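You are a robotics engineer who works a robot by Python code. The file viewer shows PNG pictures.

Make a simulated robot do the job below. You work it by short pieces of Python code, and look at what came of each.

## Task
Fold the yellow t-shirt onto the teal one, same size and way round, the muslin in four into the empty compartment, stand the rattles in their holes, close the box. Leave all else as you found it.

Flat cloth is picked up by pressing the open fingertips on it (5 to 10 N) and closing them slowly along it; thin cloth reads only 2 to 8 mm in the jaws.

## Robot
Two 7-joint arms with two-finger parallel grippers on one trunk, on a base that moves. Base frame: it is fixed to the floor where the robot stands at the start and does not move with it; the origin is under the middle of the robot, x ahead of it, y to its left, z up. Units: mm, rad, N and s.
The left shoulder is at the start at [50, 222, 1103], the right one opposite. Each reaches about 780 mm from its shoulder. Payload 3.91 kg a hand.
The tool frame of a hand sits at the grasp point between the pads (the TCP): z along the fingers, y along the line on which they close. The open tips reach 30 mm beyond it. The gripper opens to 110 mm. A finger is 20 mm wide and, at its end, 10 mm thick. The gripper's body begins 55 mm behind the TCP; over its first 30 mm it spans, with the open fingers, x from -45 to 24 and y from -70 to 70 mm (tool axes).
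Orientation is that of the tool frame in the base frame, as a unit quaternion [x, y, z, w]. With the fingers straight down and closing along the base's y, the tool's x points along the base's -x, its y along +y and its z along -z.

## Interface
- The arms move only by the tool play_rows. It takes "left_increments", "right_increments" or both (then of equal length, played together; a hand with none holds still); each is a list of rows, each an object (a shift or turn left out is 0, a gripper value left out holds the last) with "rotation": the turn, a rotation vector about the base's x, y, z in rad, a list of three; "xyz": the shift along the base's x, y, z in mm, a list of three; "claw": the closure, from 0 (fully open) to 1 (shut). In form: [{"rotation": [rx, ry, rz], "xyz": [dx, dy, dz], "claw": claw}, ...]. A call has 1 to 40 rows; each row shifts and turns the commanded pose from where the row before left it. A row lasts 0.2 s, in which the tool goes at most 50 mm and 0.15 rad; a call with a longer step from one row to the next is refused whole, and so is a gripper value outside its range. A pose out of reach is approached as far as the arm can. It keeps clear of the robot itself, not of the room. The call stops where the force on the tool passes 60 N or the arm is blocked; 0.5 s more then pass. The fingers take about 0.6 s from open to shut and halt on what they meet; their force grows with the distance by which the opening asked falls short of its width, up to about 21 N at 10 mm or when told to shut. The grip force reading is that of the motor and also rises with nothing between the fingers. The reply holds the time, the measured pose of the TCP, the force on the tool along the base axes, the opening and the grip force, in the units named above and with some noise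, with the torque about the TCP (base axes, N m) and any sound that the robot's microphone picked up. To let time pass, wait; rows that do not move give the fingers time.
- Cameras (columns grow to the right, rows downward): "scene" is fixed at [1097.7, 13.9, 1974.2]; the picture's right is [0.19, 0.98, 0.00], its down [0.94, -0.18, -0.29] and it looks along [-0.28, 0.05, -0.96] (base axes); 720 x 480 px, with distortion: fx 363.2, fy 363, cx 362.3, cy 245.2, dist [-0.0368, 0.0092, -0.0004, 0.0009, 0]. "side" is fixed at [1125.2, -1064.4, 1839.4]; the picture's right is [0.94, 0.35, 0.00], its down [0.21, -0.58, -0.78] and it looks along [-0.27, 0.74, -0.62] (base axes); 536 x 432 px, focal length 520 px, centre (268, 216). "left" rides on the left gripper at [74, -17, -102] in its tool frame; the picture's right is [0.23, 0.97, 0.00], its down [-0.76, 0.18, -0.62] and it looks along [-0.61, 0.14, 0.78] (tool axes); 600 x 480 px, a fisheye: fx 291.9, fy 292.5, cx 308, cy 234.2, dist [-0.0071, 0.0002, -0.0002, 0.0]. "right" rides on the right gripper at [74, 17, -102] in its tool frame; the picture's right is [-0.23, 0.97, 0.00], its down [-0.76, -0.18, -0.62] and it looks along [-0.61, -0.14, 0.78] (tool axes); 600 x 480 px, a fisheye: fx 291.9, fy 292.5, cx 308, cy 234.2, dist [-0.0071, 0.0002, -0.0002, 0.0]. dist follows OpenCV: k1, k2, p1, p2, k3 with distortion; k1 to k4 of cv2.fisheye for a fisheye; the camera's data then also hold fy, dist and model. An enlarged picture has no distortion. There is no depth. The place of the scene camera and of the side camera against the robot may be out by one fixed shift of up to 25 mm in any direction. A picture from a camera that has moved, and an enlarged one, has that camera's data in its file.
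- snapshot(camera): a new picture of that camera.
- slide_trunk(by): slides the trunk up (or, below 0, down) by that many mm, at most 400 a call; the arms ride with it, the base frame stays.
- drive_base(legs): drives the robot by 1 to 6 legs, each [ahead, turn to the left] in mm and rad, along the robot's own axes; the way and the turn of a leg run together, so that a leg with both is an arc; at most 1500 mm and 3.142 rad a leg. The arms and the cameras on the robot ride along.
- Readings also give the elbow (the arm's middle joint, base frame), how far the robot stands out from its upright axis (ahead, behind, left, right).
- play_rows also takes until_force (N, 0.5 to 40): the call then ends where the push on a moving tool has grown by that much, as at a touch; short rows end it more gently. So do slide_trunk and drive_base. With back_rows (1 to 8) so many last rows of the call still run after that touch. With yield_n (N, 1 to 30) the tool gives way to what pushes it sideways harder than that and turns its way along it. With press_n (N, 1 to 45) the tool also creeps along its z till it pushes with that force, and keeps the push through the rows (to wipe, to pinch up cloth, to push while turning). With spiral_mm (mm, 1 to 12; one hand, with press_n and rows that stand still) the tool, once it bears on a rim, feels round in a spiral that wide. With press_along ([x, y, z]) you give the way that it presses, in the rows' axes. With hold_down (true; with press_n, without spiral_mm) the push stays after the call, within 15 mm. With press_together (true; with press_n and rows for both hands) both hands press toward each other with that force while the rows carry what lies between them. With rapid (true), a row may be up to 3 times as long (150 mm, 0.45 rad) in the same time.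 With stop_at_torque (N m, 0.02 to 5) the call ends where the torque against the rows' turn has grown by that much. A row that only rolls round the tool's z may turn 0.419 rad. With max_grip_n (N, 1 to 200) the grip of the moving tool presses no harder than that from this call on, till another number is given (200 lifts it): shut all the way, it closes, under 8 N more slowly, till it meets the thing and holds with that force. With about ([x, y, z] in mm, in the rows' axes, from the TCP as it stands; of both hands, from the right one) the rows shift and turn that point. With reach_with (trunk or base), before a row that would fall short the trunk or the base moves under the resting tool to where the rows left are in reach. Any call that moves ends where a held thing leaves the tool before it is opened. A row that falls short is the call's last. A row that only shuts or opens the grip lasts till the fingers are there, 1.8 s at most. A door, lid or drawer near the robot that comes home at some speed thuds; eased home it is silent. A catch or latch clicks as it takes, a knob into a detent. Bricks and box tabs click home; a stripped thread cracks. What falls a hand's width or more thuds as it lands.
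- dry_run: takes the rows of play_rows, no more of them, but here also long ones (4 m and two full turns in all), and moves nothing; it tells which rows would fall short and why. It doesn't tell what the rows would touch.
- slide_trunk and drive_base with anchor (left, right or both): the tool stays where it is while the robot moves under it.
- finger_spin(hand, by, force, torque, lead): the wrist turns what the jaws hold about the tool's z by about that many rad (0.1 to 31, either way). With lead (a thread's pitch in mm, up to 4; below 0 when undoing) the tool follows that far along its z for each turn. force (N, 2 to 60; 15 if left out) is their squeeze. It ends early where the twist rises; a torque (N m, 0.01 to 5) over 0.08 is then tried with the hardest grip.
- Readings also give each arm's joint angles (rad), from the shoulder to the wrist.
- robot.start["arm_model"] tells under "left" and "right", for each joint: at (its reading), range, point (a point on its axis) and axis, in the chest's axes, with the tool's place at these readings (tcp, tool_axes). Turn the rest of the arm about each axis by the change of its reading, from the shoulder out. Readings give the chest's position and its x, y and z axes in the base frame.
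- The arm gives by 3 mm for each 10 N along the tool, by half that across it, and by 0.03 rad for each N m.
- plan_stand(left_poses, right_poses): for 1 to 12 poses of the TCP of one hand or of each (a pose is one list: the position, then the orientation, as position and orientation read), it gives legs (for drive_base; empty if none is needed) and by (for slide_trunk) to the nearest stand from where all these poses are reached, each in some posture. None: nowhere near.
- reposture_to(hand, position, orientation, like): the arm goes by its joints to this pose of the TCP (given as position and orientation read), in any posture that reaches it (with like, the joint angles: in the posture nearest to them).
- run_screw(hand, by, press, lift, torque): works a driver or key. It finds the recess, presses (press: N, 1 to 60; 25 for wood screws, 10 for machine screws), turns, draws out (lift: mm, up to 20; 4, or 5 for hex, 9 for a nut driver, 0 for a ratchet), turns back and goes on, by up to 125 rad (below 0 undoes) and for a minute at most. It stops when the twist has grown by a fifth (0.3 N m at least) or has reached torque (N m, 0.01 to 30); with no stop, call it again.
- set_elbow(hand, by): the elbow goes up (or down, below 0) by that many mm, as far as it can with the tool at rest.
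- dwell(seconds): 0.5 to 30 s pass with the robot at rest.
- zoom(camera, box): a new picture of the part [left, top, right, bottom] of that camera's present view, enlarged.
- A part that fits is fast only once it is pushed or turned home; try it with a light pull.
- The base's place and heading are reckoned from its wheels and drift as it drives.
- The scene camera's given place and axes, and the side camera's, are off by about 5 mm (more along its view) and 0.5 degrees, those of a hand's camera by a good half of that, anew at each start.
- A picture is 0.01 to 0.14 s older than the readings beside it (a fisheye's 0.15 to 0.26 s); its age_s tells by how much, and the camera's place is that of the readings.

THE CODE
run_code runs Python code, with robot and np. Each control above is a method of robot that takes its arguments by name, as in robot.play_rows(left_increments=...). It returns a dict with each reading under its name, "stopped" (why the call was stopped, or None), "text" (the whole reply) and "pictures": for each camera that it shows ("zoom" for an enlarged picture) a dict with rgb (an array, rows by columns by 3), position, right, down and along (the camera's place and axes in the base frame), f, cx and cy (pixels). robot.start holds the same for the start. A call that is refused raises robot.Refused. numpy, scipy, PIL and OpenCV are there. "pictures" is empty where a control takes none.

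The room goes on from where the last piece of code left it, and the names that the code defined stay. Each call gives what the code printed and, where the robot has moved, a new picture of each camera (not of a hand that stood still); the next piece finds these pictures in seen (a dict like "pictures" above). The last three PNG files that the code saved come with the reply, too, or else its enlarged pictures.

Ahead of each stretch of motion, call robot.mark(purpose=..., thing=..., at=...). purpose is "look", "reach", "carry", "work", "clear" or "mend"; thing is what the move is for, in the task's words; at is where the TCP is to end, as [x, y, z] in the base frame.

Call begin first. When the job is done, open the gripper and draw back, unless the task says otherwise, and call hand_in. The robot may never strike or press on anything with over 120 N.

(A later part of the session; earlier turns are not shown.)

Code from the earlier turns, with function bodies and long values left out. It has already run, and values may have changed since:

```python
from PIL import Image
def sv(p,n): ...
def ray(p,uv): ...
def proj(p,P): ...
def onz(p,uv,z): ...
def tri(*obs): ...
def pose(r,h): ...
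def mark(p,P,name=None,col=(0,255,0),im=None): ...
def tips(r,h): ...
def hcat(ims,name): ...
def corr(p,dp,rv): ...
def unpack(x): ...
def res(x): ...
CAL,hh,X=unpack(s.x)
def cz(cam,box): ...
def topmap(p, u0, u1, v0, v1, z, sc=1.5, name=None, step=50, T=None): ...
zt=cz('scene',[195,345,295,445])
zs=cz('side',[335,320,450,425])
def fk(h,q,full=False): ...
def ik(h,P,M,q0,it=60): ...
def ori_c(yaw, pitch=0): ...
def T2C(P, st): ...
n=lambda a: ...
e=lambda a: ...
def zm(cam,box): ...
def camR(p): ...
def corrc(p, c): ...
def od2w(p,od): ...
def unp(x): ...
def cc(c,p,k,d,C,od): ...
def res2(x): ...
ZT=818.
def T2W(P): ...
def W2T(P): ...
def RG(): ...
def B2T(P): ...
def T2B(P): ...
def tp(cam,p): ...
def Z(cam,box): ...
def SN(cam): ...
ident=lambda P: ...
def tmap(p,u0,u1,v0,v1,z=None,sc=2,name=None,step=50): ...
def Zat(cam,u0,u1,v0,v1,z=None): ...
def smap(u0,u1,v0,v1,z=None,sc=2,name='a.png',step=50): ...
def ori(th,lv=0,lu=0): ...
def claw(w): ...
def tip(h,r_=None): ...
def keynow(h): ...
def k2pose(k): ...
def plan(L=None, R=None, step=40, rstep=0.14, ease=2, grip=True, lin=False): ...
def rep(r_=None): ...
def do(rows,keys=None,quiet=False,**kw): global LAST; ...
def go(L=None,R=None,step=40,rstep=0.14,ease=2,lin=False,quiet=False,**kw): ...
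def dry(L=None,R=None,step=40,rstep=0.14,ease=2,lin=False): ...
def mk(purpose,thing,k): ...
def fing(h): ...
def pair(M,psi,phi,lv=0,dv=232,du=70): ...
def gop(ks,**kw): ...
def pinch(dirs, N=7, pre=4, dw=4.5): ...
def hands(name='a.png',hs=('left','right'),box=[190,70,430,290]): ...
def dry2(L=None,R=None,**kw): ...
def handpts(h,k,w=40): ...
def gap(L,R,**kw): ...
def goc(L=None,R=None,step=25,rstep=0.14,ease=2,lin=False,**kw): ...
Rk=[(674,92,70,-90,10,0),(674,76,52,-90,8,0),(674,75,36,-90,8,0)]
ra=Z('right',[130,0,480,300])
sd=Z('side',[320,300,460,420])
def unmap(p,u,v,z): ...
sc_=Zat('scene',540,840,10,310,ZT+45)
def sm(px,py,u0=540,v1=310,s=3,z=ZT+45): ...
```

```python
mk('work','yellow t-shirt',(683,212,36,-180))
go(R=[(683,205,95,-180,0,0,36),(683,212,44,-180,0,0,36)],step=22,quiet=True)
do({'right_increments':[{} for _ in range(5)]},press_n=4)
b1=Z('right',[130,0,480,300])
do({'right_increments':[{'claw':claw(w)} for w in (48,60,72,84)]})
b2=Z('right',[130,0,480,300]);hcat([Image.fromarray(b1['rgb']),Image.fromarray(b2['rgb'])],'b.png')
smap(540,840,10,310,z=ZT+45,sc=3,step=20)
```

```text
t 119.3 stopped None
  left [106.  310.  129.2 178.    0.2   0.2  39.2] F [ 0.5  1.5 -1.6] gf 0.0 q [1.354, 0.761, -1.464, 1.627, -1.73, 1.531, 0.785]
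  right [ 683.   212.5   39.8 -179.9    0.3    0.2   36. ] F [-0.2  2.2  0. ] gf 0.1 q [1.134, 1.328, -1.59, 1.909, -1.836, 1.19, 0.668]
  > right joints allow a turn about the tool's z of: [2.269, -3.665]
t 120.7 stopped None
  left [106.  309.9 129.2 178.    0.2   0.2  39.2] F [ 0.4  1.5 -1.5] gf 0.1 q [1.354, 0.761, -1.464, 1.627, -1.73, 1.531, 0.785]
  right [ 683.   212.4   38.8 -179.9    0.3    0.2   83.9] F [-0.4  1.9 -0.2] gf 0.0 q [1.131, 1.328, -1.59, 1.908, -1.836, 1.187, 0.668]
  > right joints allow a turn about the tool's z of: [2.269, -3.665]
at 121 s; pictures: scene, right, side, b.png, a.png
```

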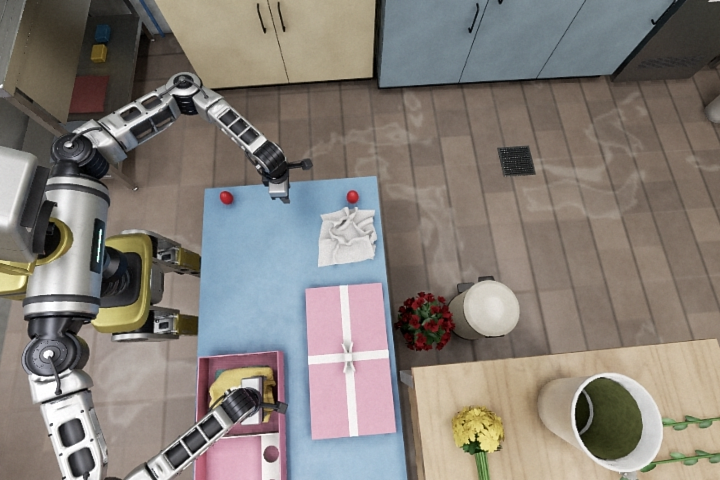

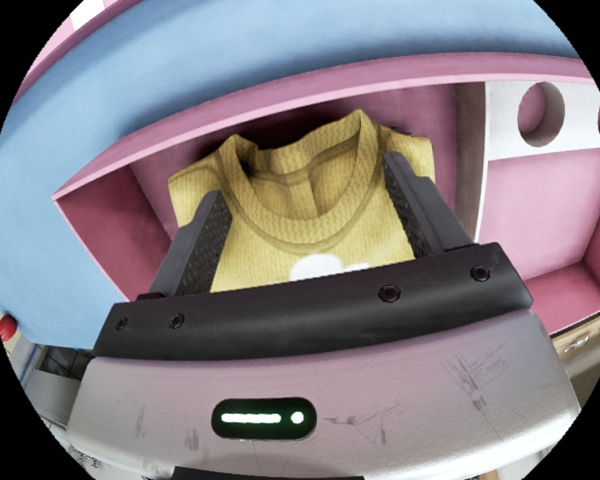

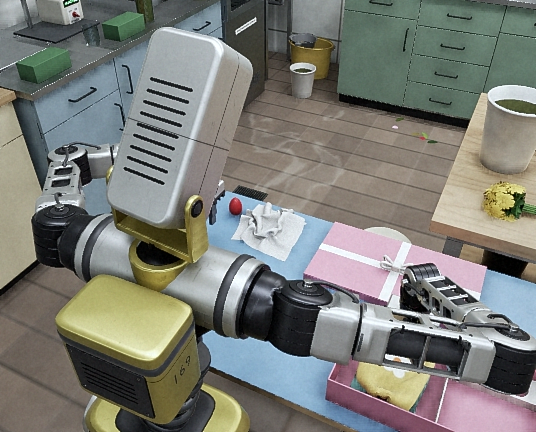

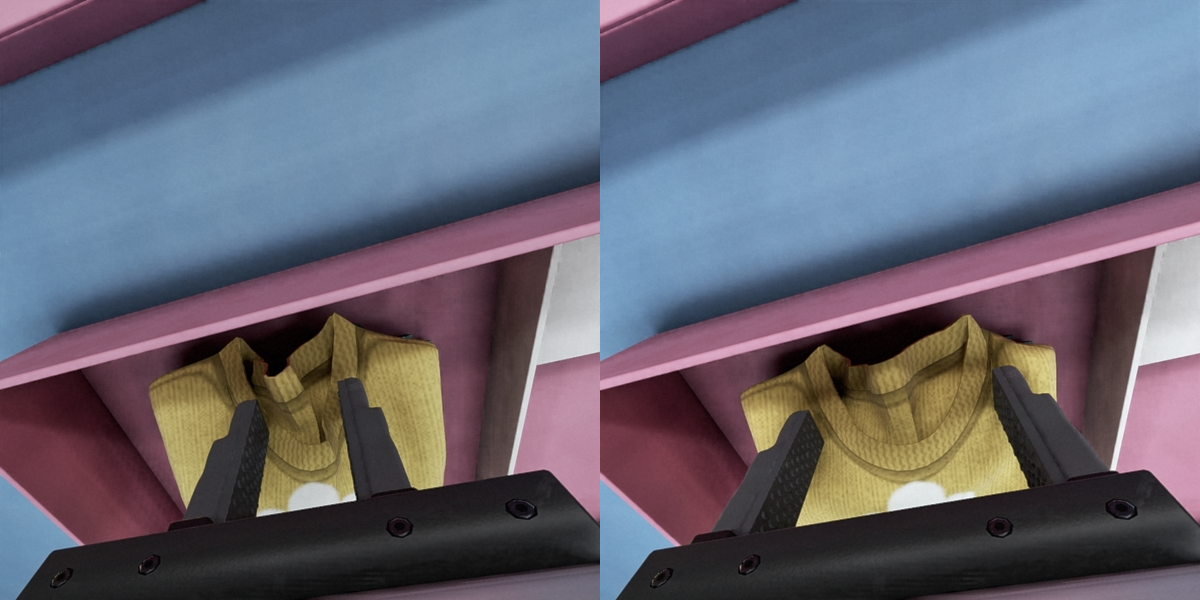

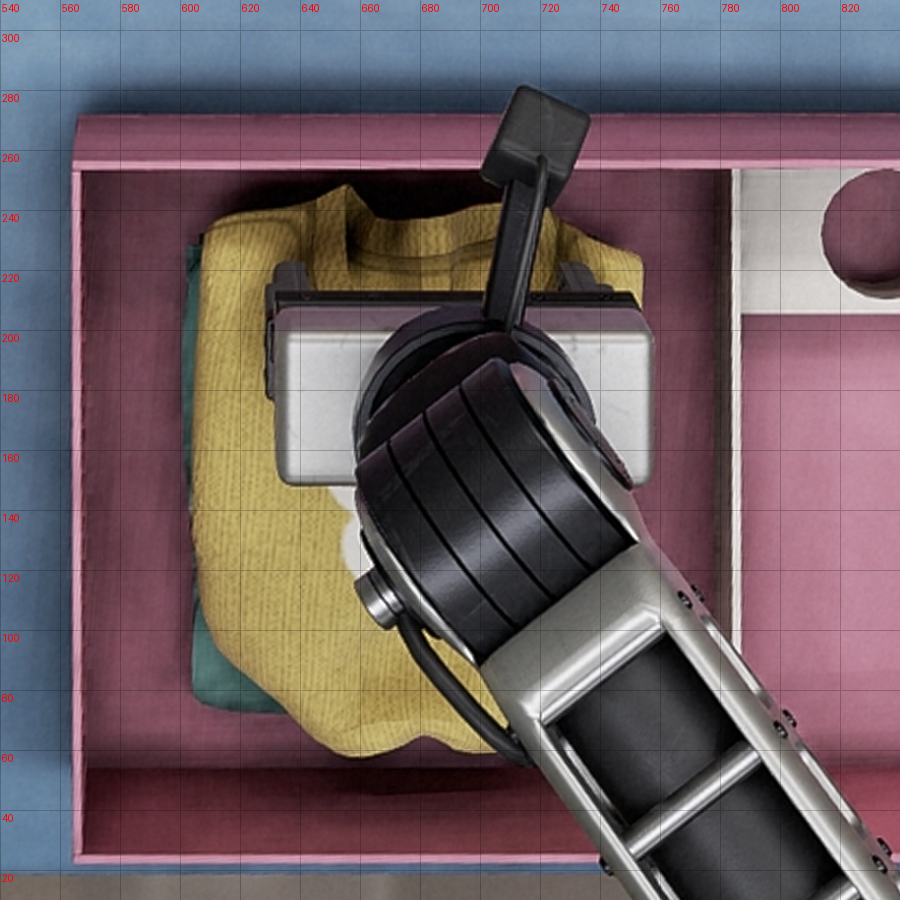

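```python
go(R=[(683,212,35,-180,0,0,84),(676,212,35,-180,0,0,108)],step=2.5,ease=0,lin=True,quiet=True)
go(R=[(676,205,80,-180,0,0,108),(672,150,110,-180,0,0,60)],step=30)
smap(540,840,10,310,z=ZT+45,sc=3,step=20)
ra=Z('right',[130,0,480,300]);sv(ra,'c.png')
sd=Z('side',[320,300,460,420]);sv(sd,'b.png')
```

```text
t 123.6 stopped None
  left [106.  309.9 129.2 178.    0.2   0.2  39.2] F [ 0.5  0.6 -1.2] gf 0.2 q [1.354, 0.761, -1.464, 1.627, -1.73, 1.531, 0.785]
  right [ 671.2  149.6  109.4 -179.9    0.2   -0.1   59.8] F [-0.2  0.5  1. ] gf 0.2 q [1.185, 1.559, -1.501, 2.248, -1.777, 1.326, 0.75]
  > right joints allow a turn about the tool's z of: [2.094, -3.665]
at 124 s; pictures: scene, right, side, a.png, c.png, b.png
```

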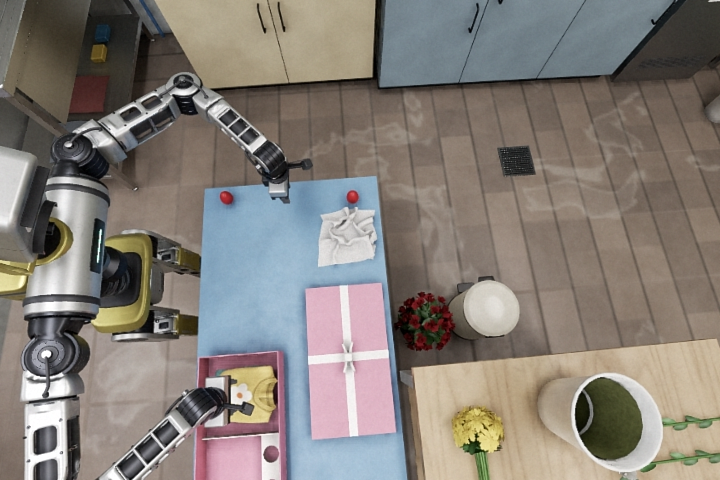

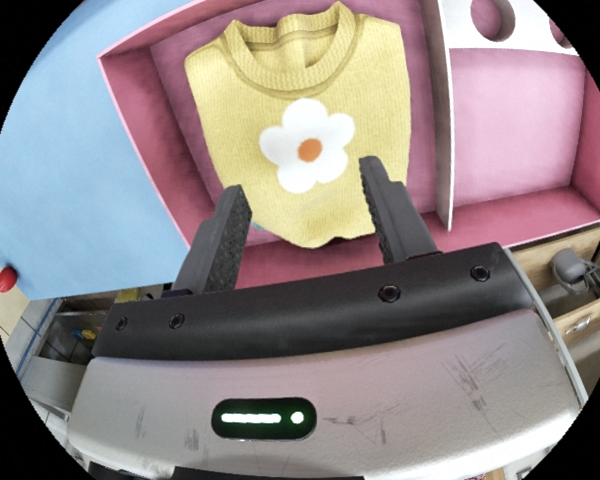

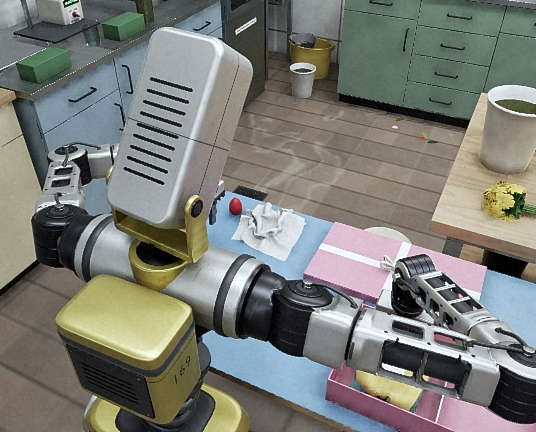

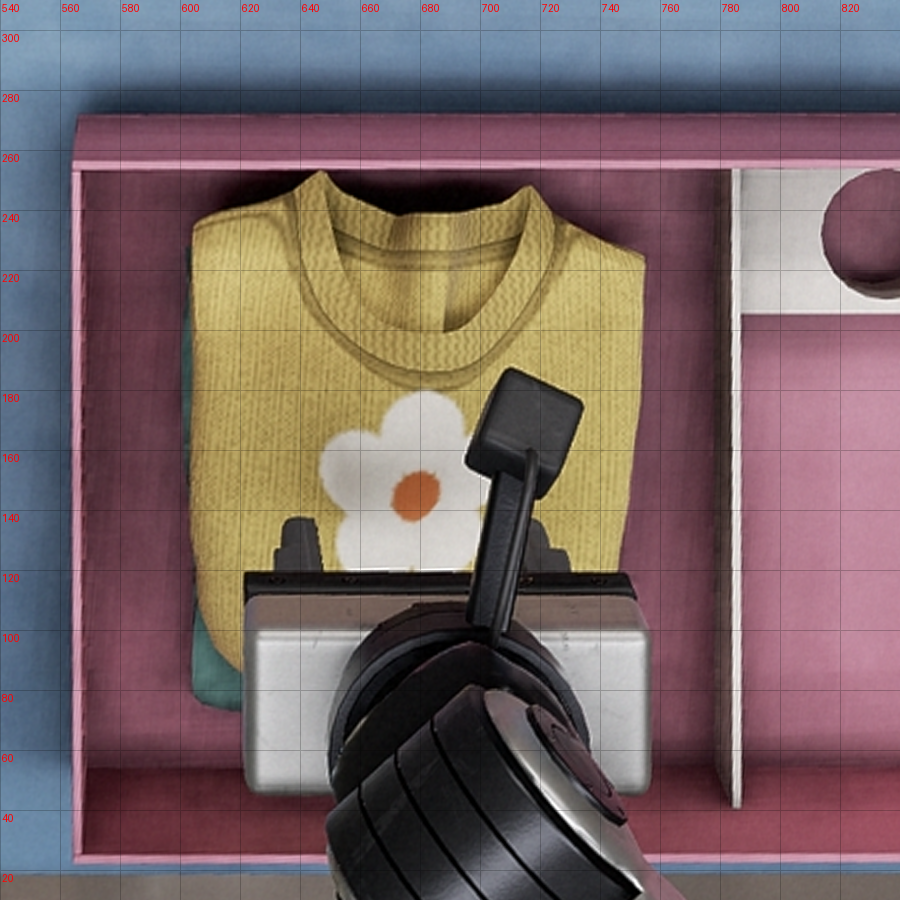

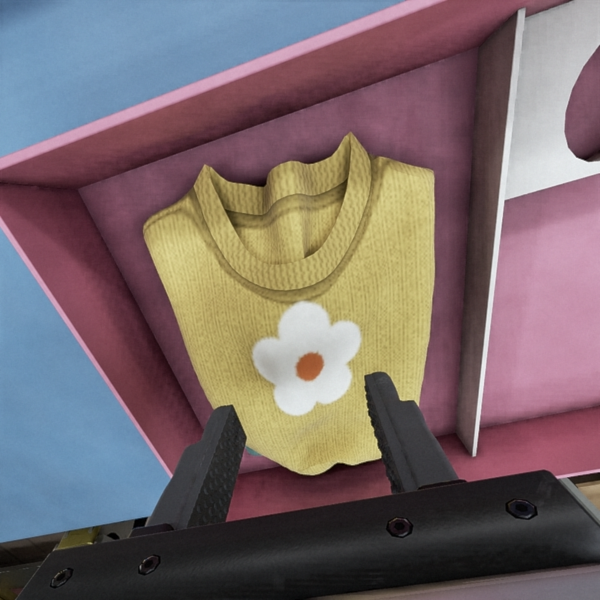

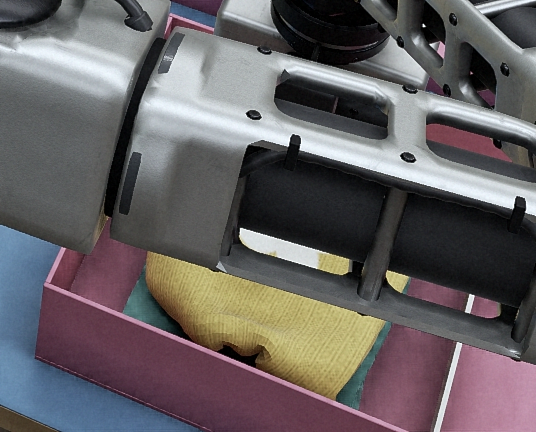

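```python
mk('work','yellow t-shirt',(672,84,38,-180))
go(R=[(672,100,85,-180,0,0,32),(672,84,60,-180,0,0,30),(672,83,39,-180,0,0,30)],step=20)
go(R=[(668,82,36,-180,0,0,108)],step=0.6,ease=0,lin=True)
b1=Z('right',[130,20,480,320])
go(R=[(668,90,80,-180,0,0,108),(640,170,135,-175,0,0,80)],step=30)
smap(540,840,10,310,z=ZT+40,sc=3,step=20)
ra=Z('right',[130,0,480,300]);hcat([Image.fromarray(b1['rgb']),Image.fromarray(ra['rgb'])],'c.png')
sd=Z('side',[320,300,460,420]);sv(sd,'b.png')
```

```text
t 126.1 stopped None
  left [106.  309.9 129.2 178.    0.2   0.2  39.2] F [ 0.8  0.7 -1. ] gf 0.0 q [1.354, 0.761, -1.464, 1.627, -1.73, 1.531, 0.785]
  right [ 672.5   83.4   39.4 -179.9   -0.2    0.    31. ] F [0.  1.4 0.9] gf 0.1 q [0.983, 1.632, -1.672, 2.33, -2.059, 1.066, 0.862]
  > right joints allow a turn about the tool's z of: [2.094, -3.84]
t 139.5 stopped None
  left [105.9 309.9 129.2 178.    0.2   0.2  39.2] F [ 0.4  0.7 -1.3] gf 0.0 q [1.354, 0.761, -1.464, 1.627, -1.73, 1.531, 0.785]
  right [ 667.9   81.9   36.3 -180.4    0.     0.3  108. ] F [-0.8  1.7  0.8] gf 0.0 q [0.97, 1.614, -1.677, 2.339, -2.093, 1.07, 0.904]
  > right joints allow a turn about the tool's z of: [2.094, -3.84]
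t 141.6 stopped None
  left [106.  310.  129.2 178.    0.2   0.2  39.2] F [ 0.4  0.7 -1.2] gf 0.0 q [1.354, 0.761, -1.464, 1.627, -1.731, 1.531, 0.785]
  right [ 639.4  170.   134.6 -175.1   -0.3   -0.1   81.4] F [1.1 2.4 0.1] gf 0.0 q [1.178, 1.431, -1.368, 2.236, -1.724, 1.461, 0.761]
  > right joints allow a turn about the tool's z of: [2.094, -3.665]
at 142 s; pictures: scene, right, side, a.png, c.png, b.png
```

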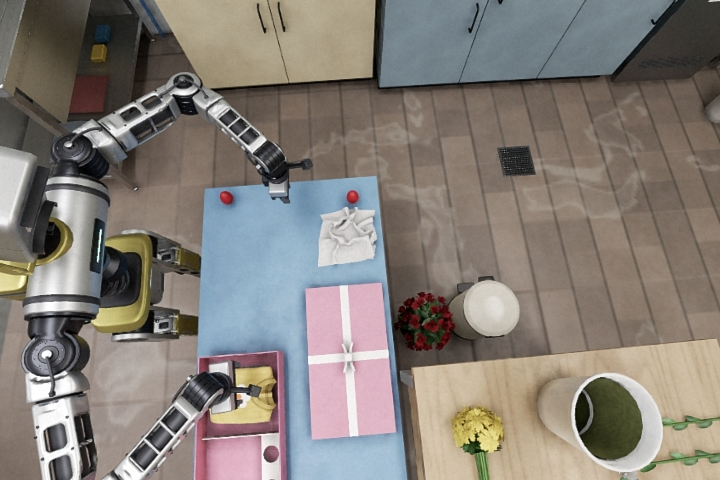

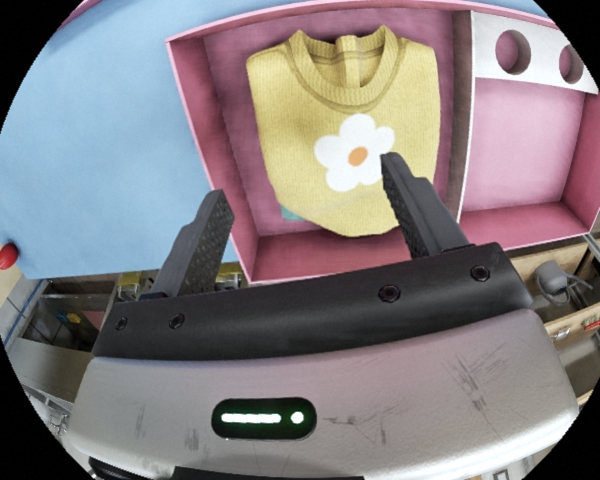

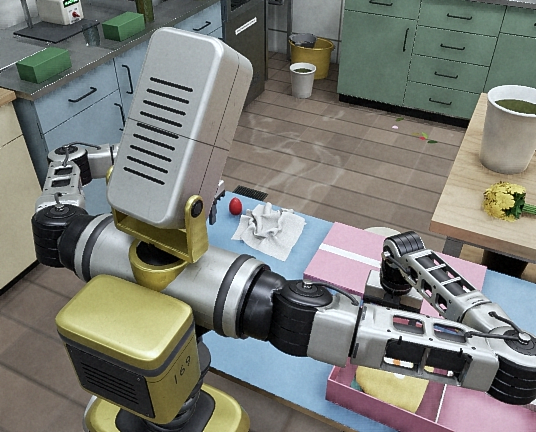

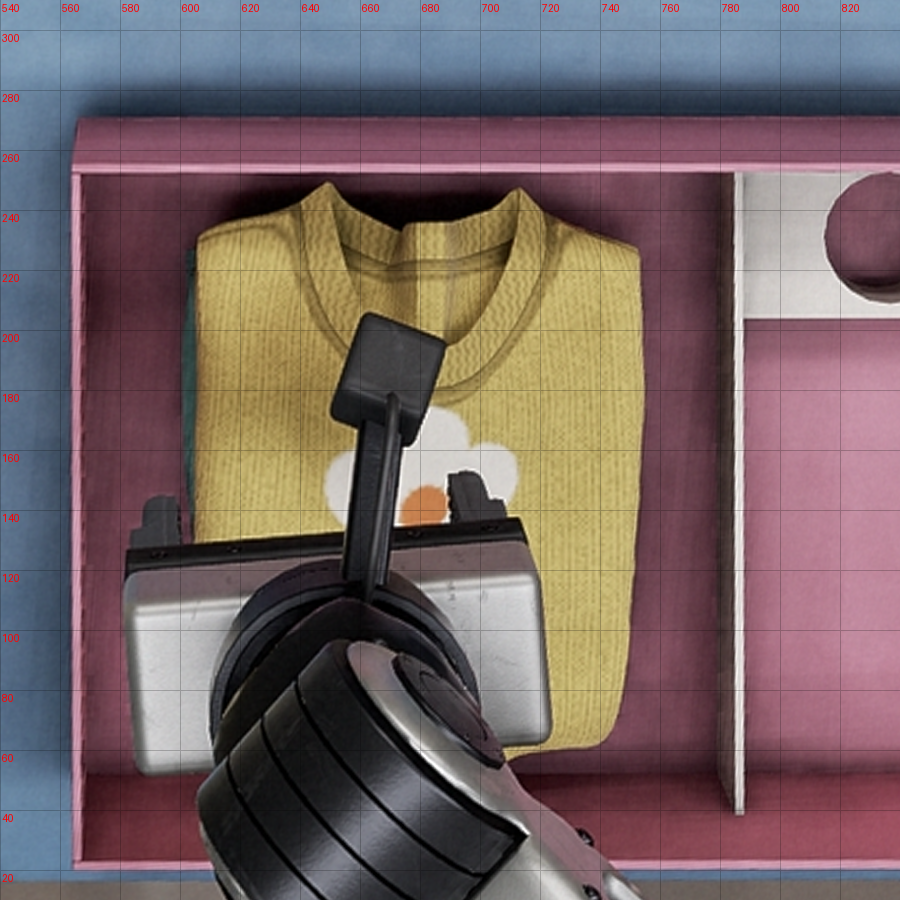

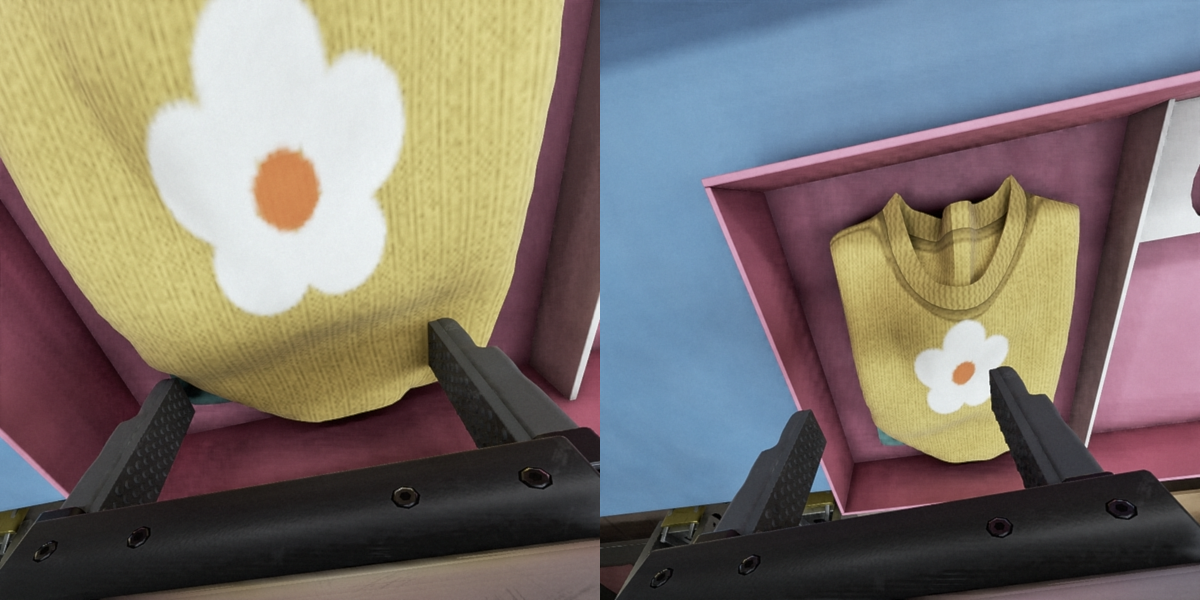

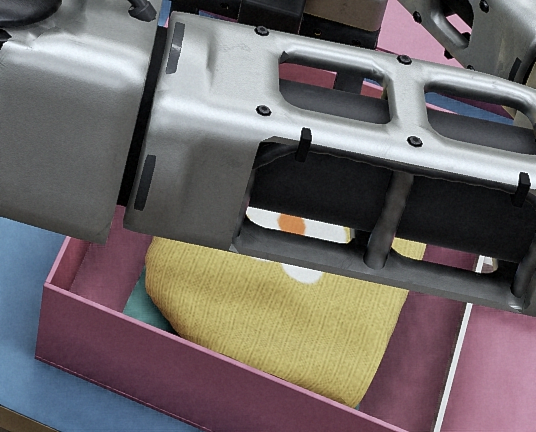

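```python
sc_=Zat('scene',540,840,10,310,ZT+40)
smz=lambda px,py: sm(px,py,z=ZT+40)
for k,(a,b) in {'tipL':((331,182),(296,193)),'tipR':((520,188),(411,176)),'shL':((198,236),(231,237)),'shR':((639,250),(480,207)),'back':((430,223),(358,203)),'flower R petal':((518,470),(408,344))}.items():
    P,er=tri(smz(*a),(ra,b));print(k,P-[0,0,ZT],er)
for k,o in {'flower c':[(ra,(364,373)),(b1,(286,189)),(sd,(292,225)),smz(426,508)],'flower bottom':[(ra,(342,414)),(b1,(262,315)),(sd,(305,283))],'fold R corner':[smz(604,743),(sd,(358,406))],'fold low':[(ra,(362,462)),(b1,(305,422))]}.items():
    P,er=tri(*o);print(k,P-[0,0,ZT],er)
tmap(ra,540,840,10,310,z=ZT+40,sc=3,step=20,name='a.png')
```

```text
tipL [649.06 250.48  46.3 ] [1.0, 1.0]
tipR [712.35 247.33  36.06] [1.6, 1.6]
shL [607.38 235.4   49.92] [2.2, 2.2]
shR [752.7  227.02  34.11] [2.0, 2.0]
back [680.08 241.1   61.5 ] [1.5, 1.5]
flower R petal [714.28 152.6   31.69] [1.9, 1.9]
flower c [680.   148.33  58.88] [1.6, 0.8, 0.5, 1.6]
flower bottom [674.04 116.9   55.93] [13.0, 11.1, 23.9]
fold R corner [743.16  62.22  39.37] [1.8, 1.8]
fold low [671.17  91.13  84.84] [0.3, 0.3]
at 142 s; pictures: a.png
```

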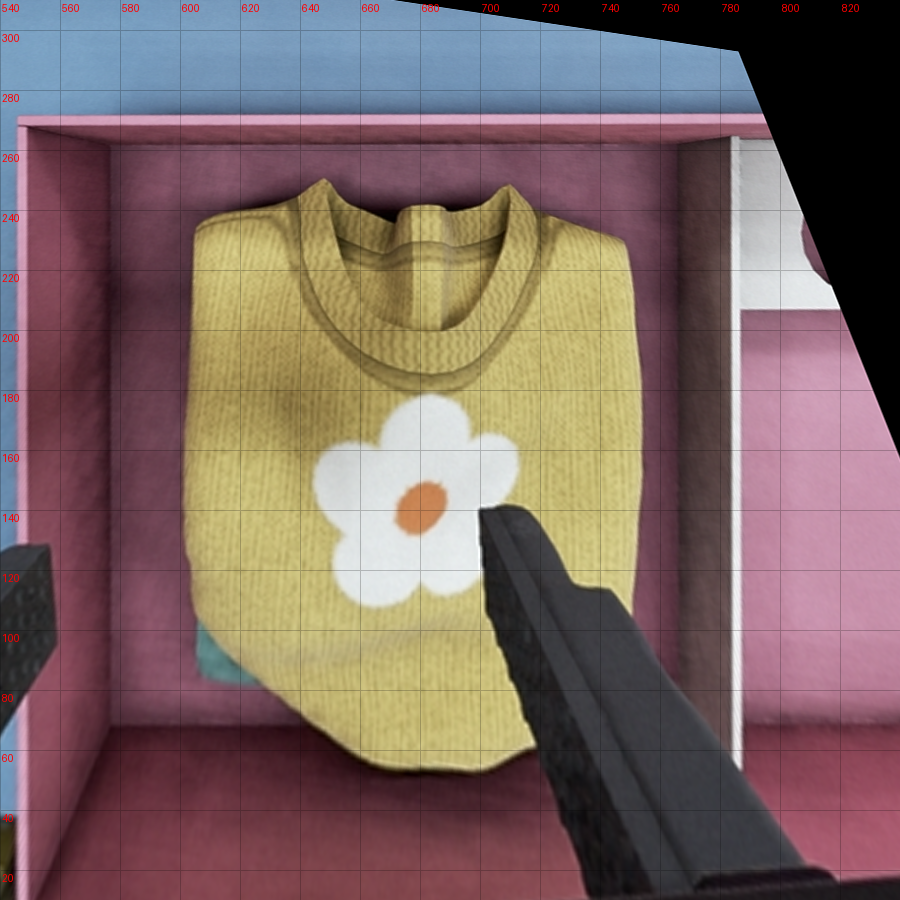

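```python
mk('work','yellow t-shirt',(682,211,37,-262))
go(R=[(672,205,105,-240,0,0,40),(682,211,75,-262,0,0,26),(682,211,35,-262,0,0,26)],step=24)
mk('reach','muslin',(296,402,0,-250))
go(L=[(106,312,135,185,0,0,38),(120,370,152,230,0,0,34),(137,416,150,266,0,0,32)],R=[(680,213,95,-262,0,0,28),(500,310,160,-256,0,0,32),(294,400,150,-250,0,0,32)],step=42)
smap(540,840,10,310,z=ZT+40,sc=3,step=20)
sd=Z('side',[320,300,460,420]);sv(sd,'b.png')
```

```text
t 145.1 stopped None
  left [105.4 310.2 129.2 178.    0.2   0.2  39.2] F [ 1.5  0.6 -1.4] gf 0.1 q [1.353, 0.759, -1.464, 1.623, -1.731, 1.531, 0.784]
  right [ 681.9  211.3   37.7 -261.7    0.2    0.1   25.2] F [0.4 1.8 8.5] gf 0.2 q [1.089, 1.326, -1.546, 1.906, -1.841, 1.192, 2.094]
  > right joints allow a turn about the tool's z of: [0.873, -5.061]
t 148.7 stopped None
  left [137.6 416.4 150.4 265.7  -0.2   0.2  33.1] F [-0.1 -0.3  0.2] gf 0.0 q [1.415, 0.372, -1.388, 0.96, -1.758, 1.593, 2.033]
  right [ 294.2  399.4  147.4 -250.2   -0.1    0.4   31. ] F [ 0.3  1.5 -0.6] gf 0.1 q [1.45, -0.108, -1.461, 0.674, -1.744, 1.56, 2.039]
  > left joints allow a turn about the tool's z of: [5.061, -0.873]
  > right joints allow a turn about the tool's z of: [0.873, -5.061]
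at 149 s; pictures: scene, right, left, side, a.png, b.png
```

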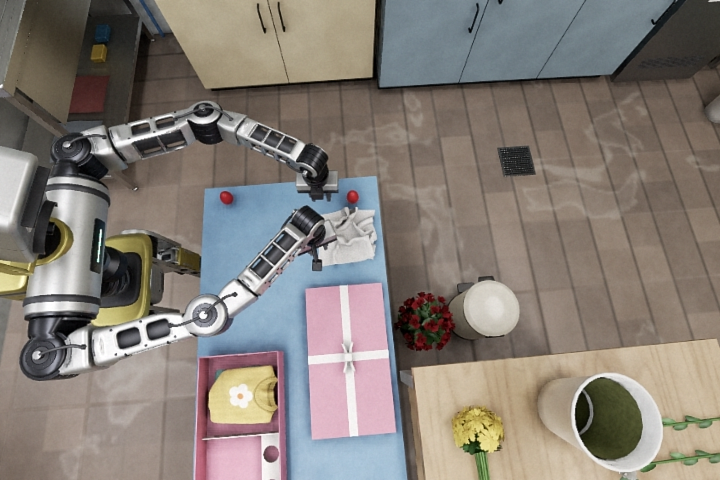

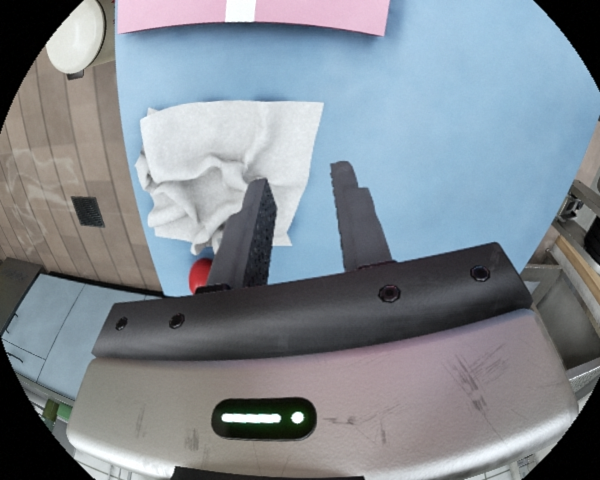

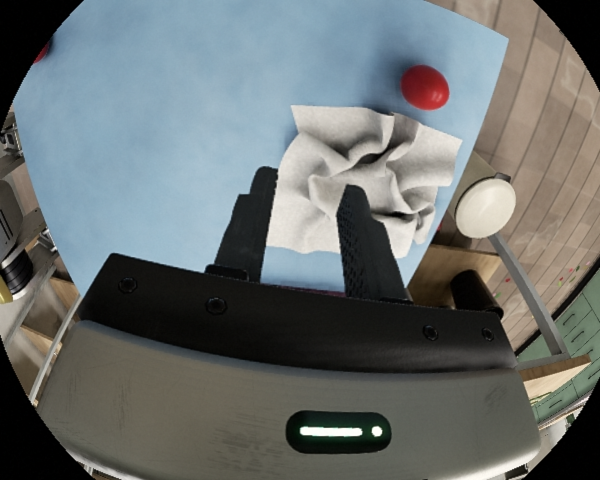

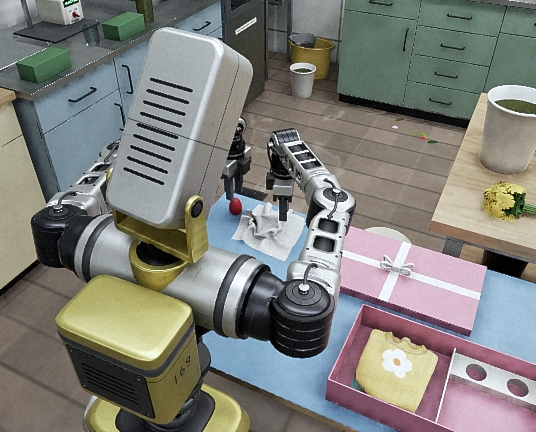

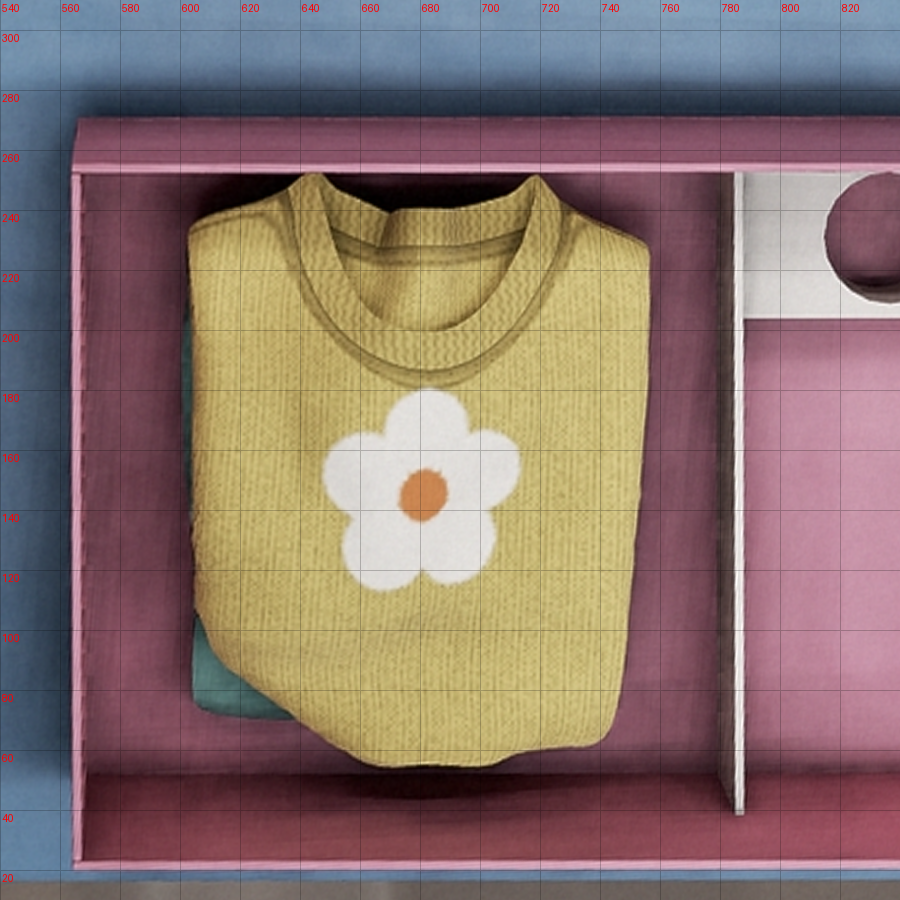

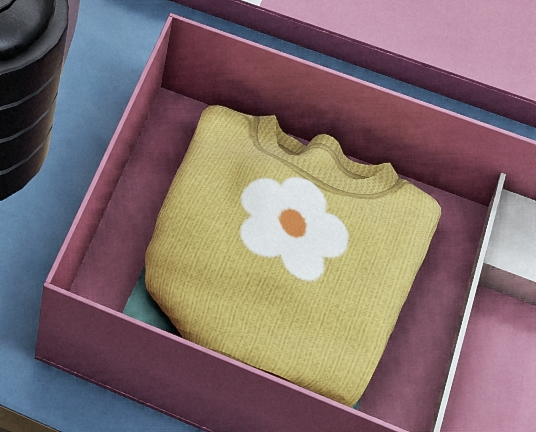

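```python
sc_=Zat('scene',540,840,10,310,ZT+40)
for k,(a,b) in {'tipL':((315,172),(275,116)),'tipR':((537,175),(391,163)),'shL':((189,230),(204,108)),'shR':((649,246),(440,206)),'neck':((425,332),(325,176)),'flower':((424,495),(293,222)),'back':((410,208),(324,135))}.items():
    P,er=tri(smz(*a),(sd,b));print('yellow',k,P-[0,0,ZT],er)
def old(p,cam): # zt, zs were corrected with the first fit: undo that, apply the second
    q=corr(p,np.zeros(3),-CAL[cam][1]);q['position']=p['position']-CAL[cam][0];return tp(cam,q)
zt2,zs2=old(zt,'scene'),old(zs,'side')
for k,(a,b) in {'tipL':((499,146),(233,72)),'tipR':((501,291),(383,132)),'shR':((474,357),(437,184)),'flower':((336,228),(254,235))}.items():
    P,er=tri((zt2,a),(zs2,b));print('teal',k,P-[0,0,ZT],er)
print('teal fold',[onz(zt2,q,ZT+12)[:2] for q in((223,125),(214,240),(219,358))],'sides',[onz(zt2,q,ZT+12)[:2] for q in((470,96),(420,362),(330,113),(330,364))])
```

```text
yellow tipL [645.83 249.92  27.38] [0.3, 0.3]
yellow tipR [721.61 248.34  24.58] [0.9, 0.9]
yellow shL [603.2  231.56  32.44] [0.2, 0.2]
yellow shR [757.64 225.42  29.47] [0.2, 0.2]
yellow neck [684.77 201.5   46.64] [3.7, 3.7]
yellow flower [680.13 150.97  58.65] [0.3, 0.3]
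yellow back [678.02 240.23  37.54] [1.2, 1.2]
teal tipL [632.9  236.18  16.01] [0.3, 0.3]
teal tipR [718.39 235.9   12.28] [0.7, 0.7]
teal shR [753.86 218.16   8.42] [0.1, 0.1]
teal flower [673.27 135.78  17.49] [0.3, 0.3]
teal fold [array([606.92,  61.81]), array([674.27,  58.81]), array([741.56,  64.47])] sides [array([601.94, 217.23]), array([753.62, 186.3 ]), array([605.11, 128.94]), array([750.33, 131.8 ])]
at 149 s; pictures: 203_zoom.png
```

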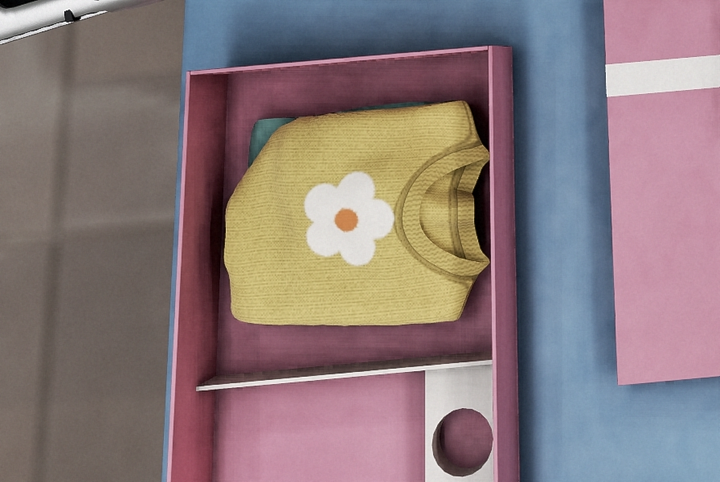

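```python
hcat([tmap(Z('left',[240,50,490,280]),60,340,350,600,sc=2.4,step=20),tmap(Z('right',[110,70,360,300]),60,340,350,600,sc=2.4,step=20)],'a.png')
LAST=robot.slide_trunk(by=-115);rep()
print(B2T(LAST['chest position']))
hcat([tmap(Z('left',[170,40,470,300]),80,220,360,500,sc=4,step=20),tmap(Z('right',[150,40,450,300]),220,360,340,480,sc=4,step=20)],'b.png')
```

```text
t 150.6 stopped None
  left [137.4 415.9  36.  265.7  -0.2   0.2  33.1] F [ 1.4  1.  -0.5] gf 0.2 q [1.429, 0.377, -1.412, 0.965, -1.735, 1.585, 2.037]
  right [ 294.7  399.9   33.3 -250.3   -0.     0.4   31. ] F [-0.1  1.3  0.1] gf 0.0 q [1.457, -0.105, -1.471, 0.677, -1.73, 1.557, 2.04]
[ 330.68 -160.03 1111.2 ]
at 151 s; pictures: scene, right, left, side, a.png, b.png
```

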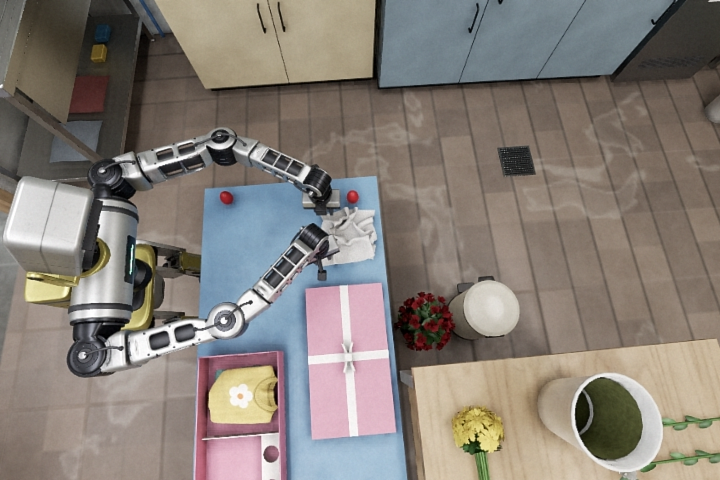

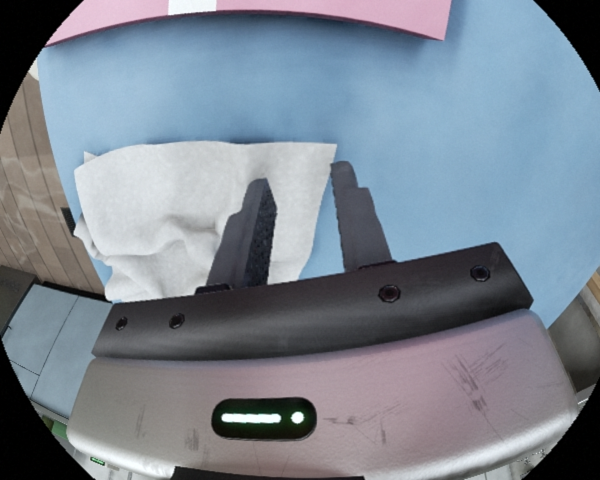

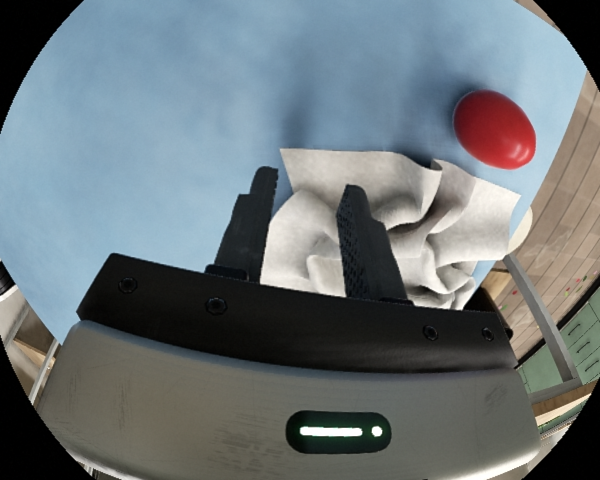

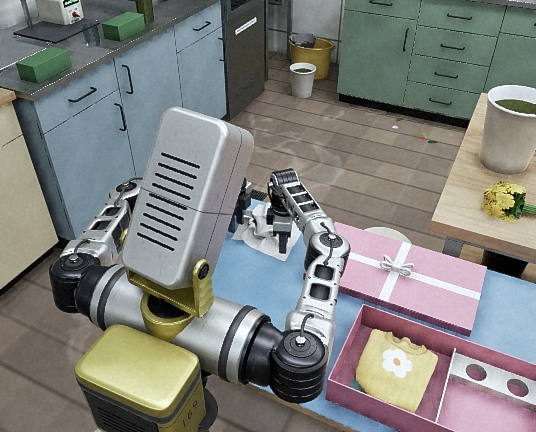

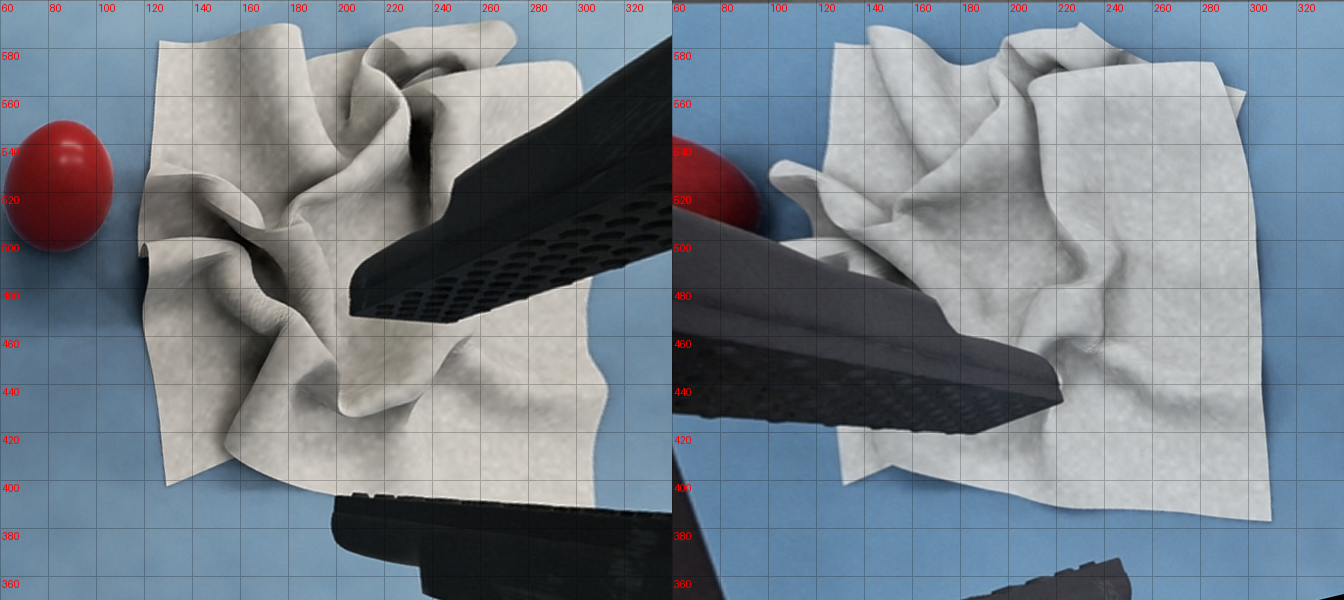

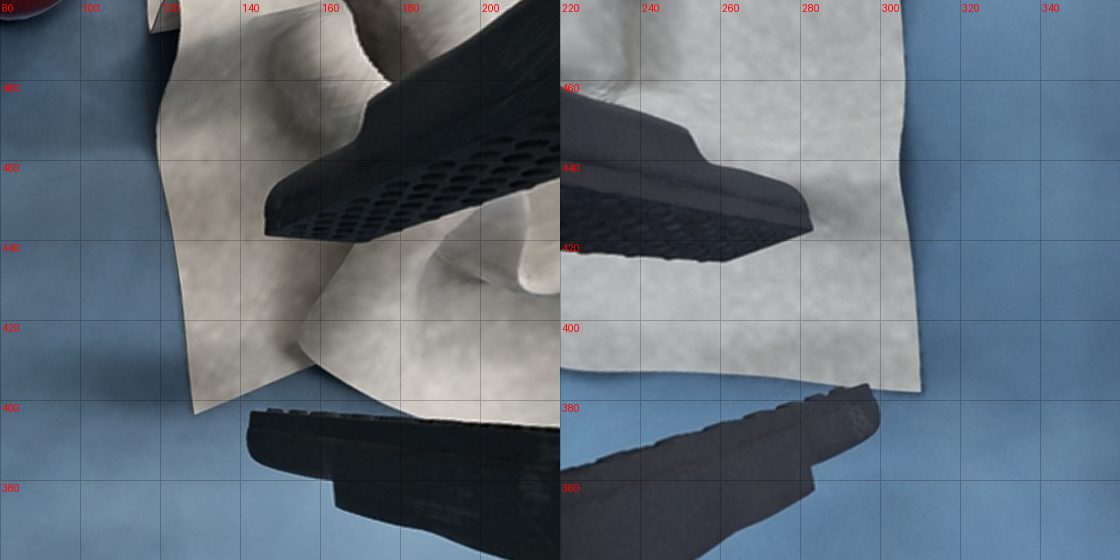

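```python
go(L=[(136,425,14,274,0,0),(136,426,5,275,0,0)],R=[(292,408,14,-250,0,0),(292,409,5,-250,0,0)],step=14,ease=1,quiet=True)
pinch({'left':(0.09,-1),'right':(0.34,-0.94)})
hands(box=[170,60,450,300])
```

```text
touch {'left': (array([135.9, 426.2,   2.7]), [-0.7, 1.6, 8.4]), 'right': (array([292.1, 408.4,   2.2]), [0.3, 1.9, 8.1])}
t 154.7 stopped None
  left [137.  413.1   2.6 275.4   0.4   0.1   6.8] F [1.1 3.4 6.7] gf 2.1 q [1.368, 0.382, -1.424, 0.976, -1.766, 1.517, 2.213]
  right [ 296.3  397.     2.2 -249.6    0.4   -0.3    2.2] F [-0.4  1.5  7.5] gf 21.3 q [1.401, -0.084, -1.492, 0.705, -1.751, 1.494, 2.04]
  > left joints allow a turn about the tool's z of: [5.236, -0.698]
  > right joints allow a turn about the tool's z of: [0.873, -5.061]
at 155 s; pictures: scene, right, left, side, a.png
```

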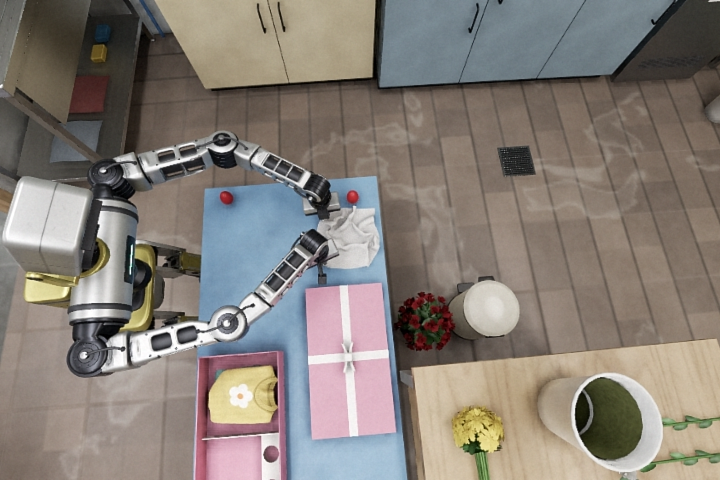

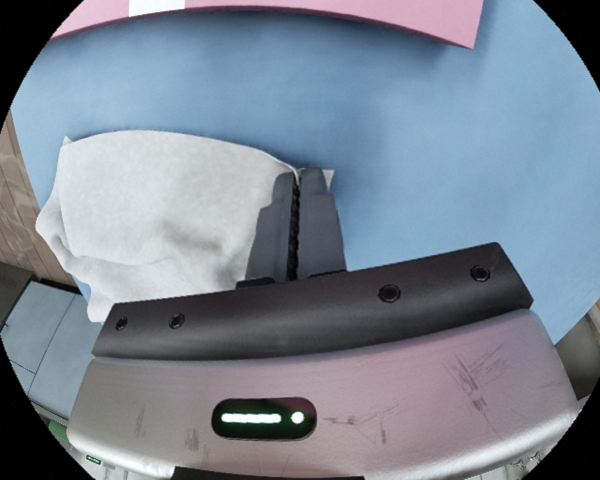

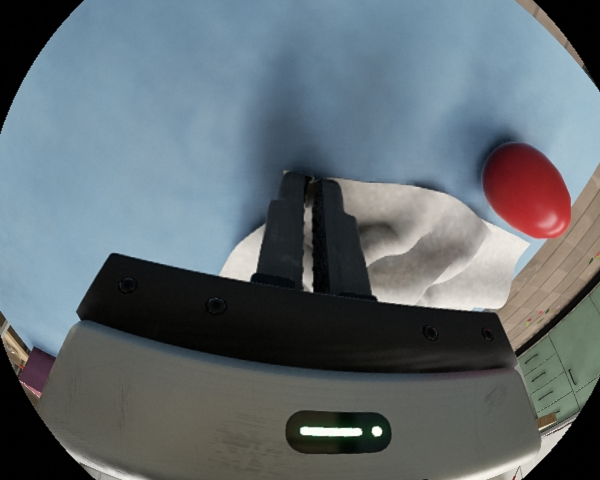

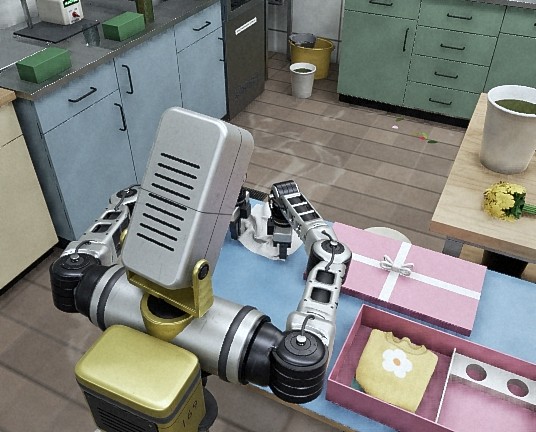

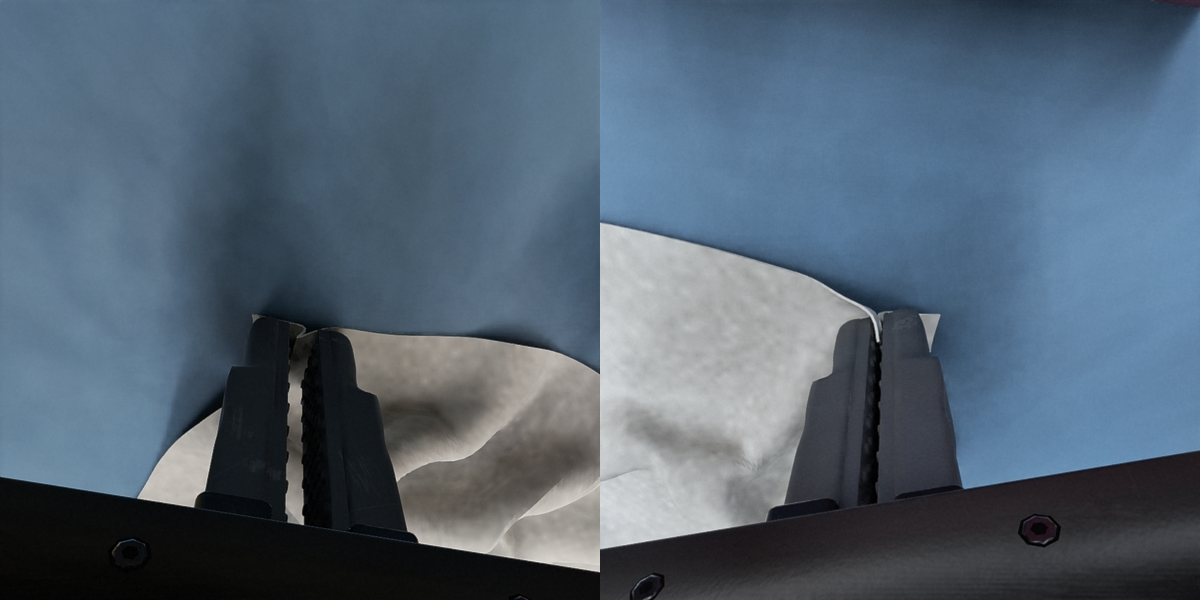

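```python
mk('work','muslin',(420,280,200,-255))
goc(L=[(142,395,35,272,0,0),(170,330,130,265,0,0),(195,290,200,260,0,0)],R=[(308,382,35,-252,0,0),(370,328,130,-256,0,0),(415,290,200,-260,0,0)],step=28)
sa=Zat('scene',100,480,220,520,ZT+100);sv(sa,'a.png')
sd=Z('side',[215,150,365,290]);sv(sd,'b.png')
```

```text
t 157.5 stopped None
  left [195.1 288.2 195.1 260.   -0.1  -0.6   1.8] F [ 0.   0.4 -3.1] gf 17.5 q [1.784, 0.541, -1.463, 1.613, -1.379, 1.787, 2.461]
  right [ 415.6  288.8  195.7 -260.    -0.6    0.1    2.2] F [-0.6  1.5 -1.2] gf 21.6 q [1.801, 0.508, -1.482, 1.618, -1.347, 1.766, 2.574]
  > left joints allow a turn about the tool's z of: [5.411, -0.524]
  > right joints allow a turn about the tool's z of: [0.349, -5.585]
at 158 s; pictures: scene, right, left, side, a.png, b.png
```

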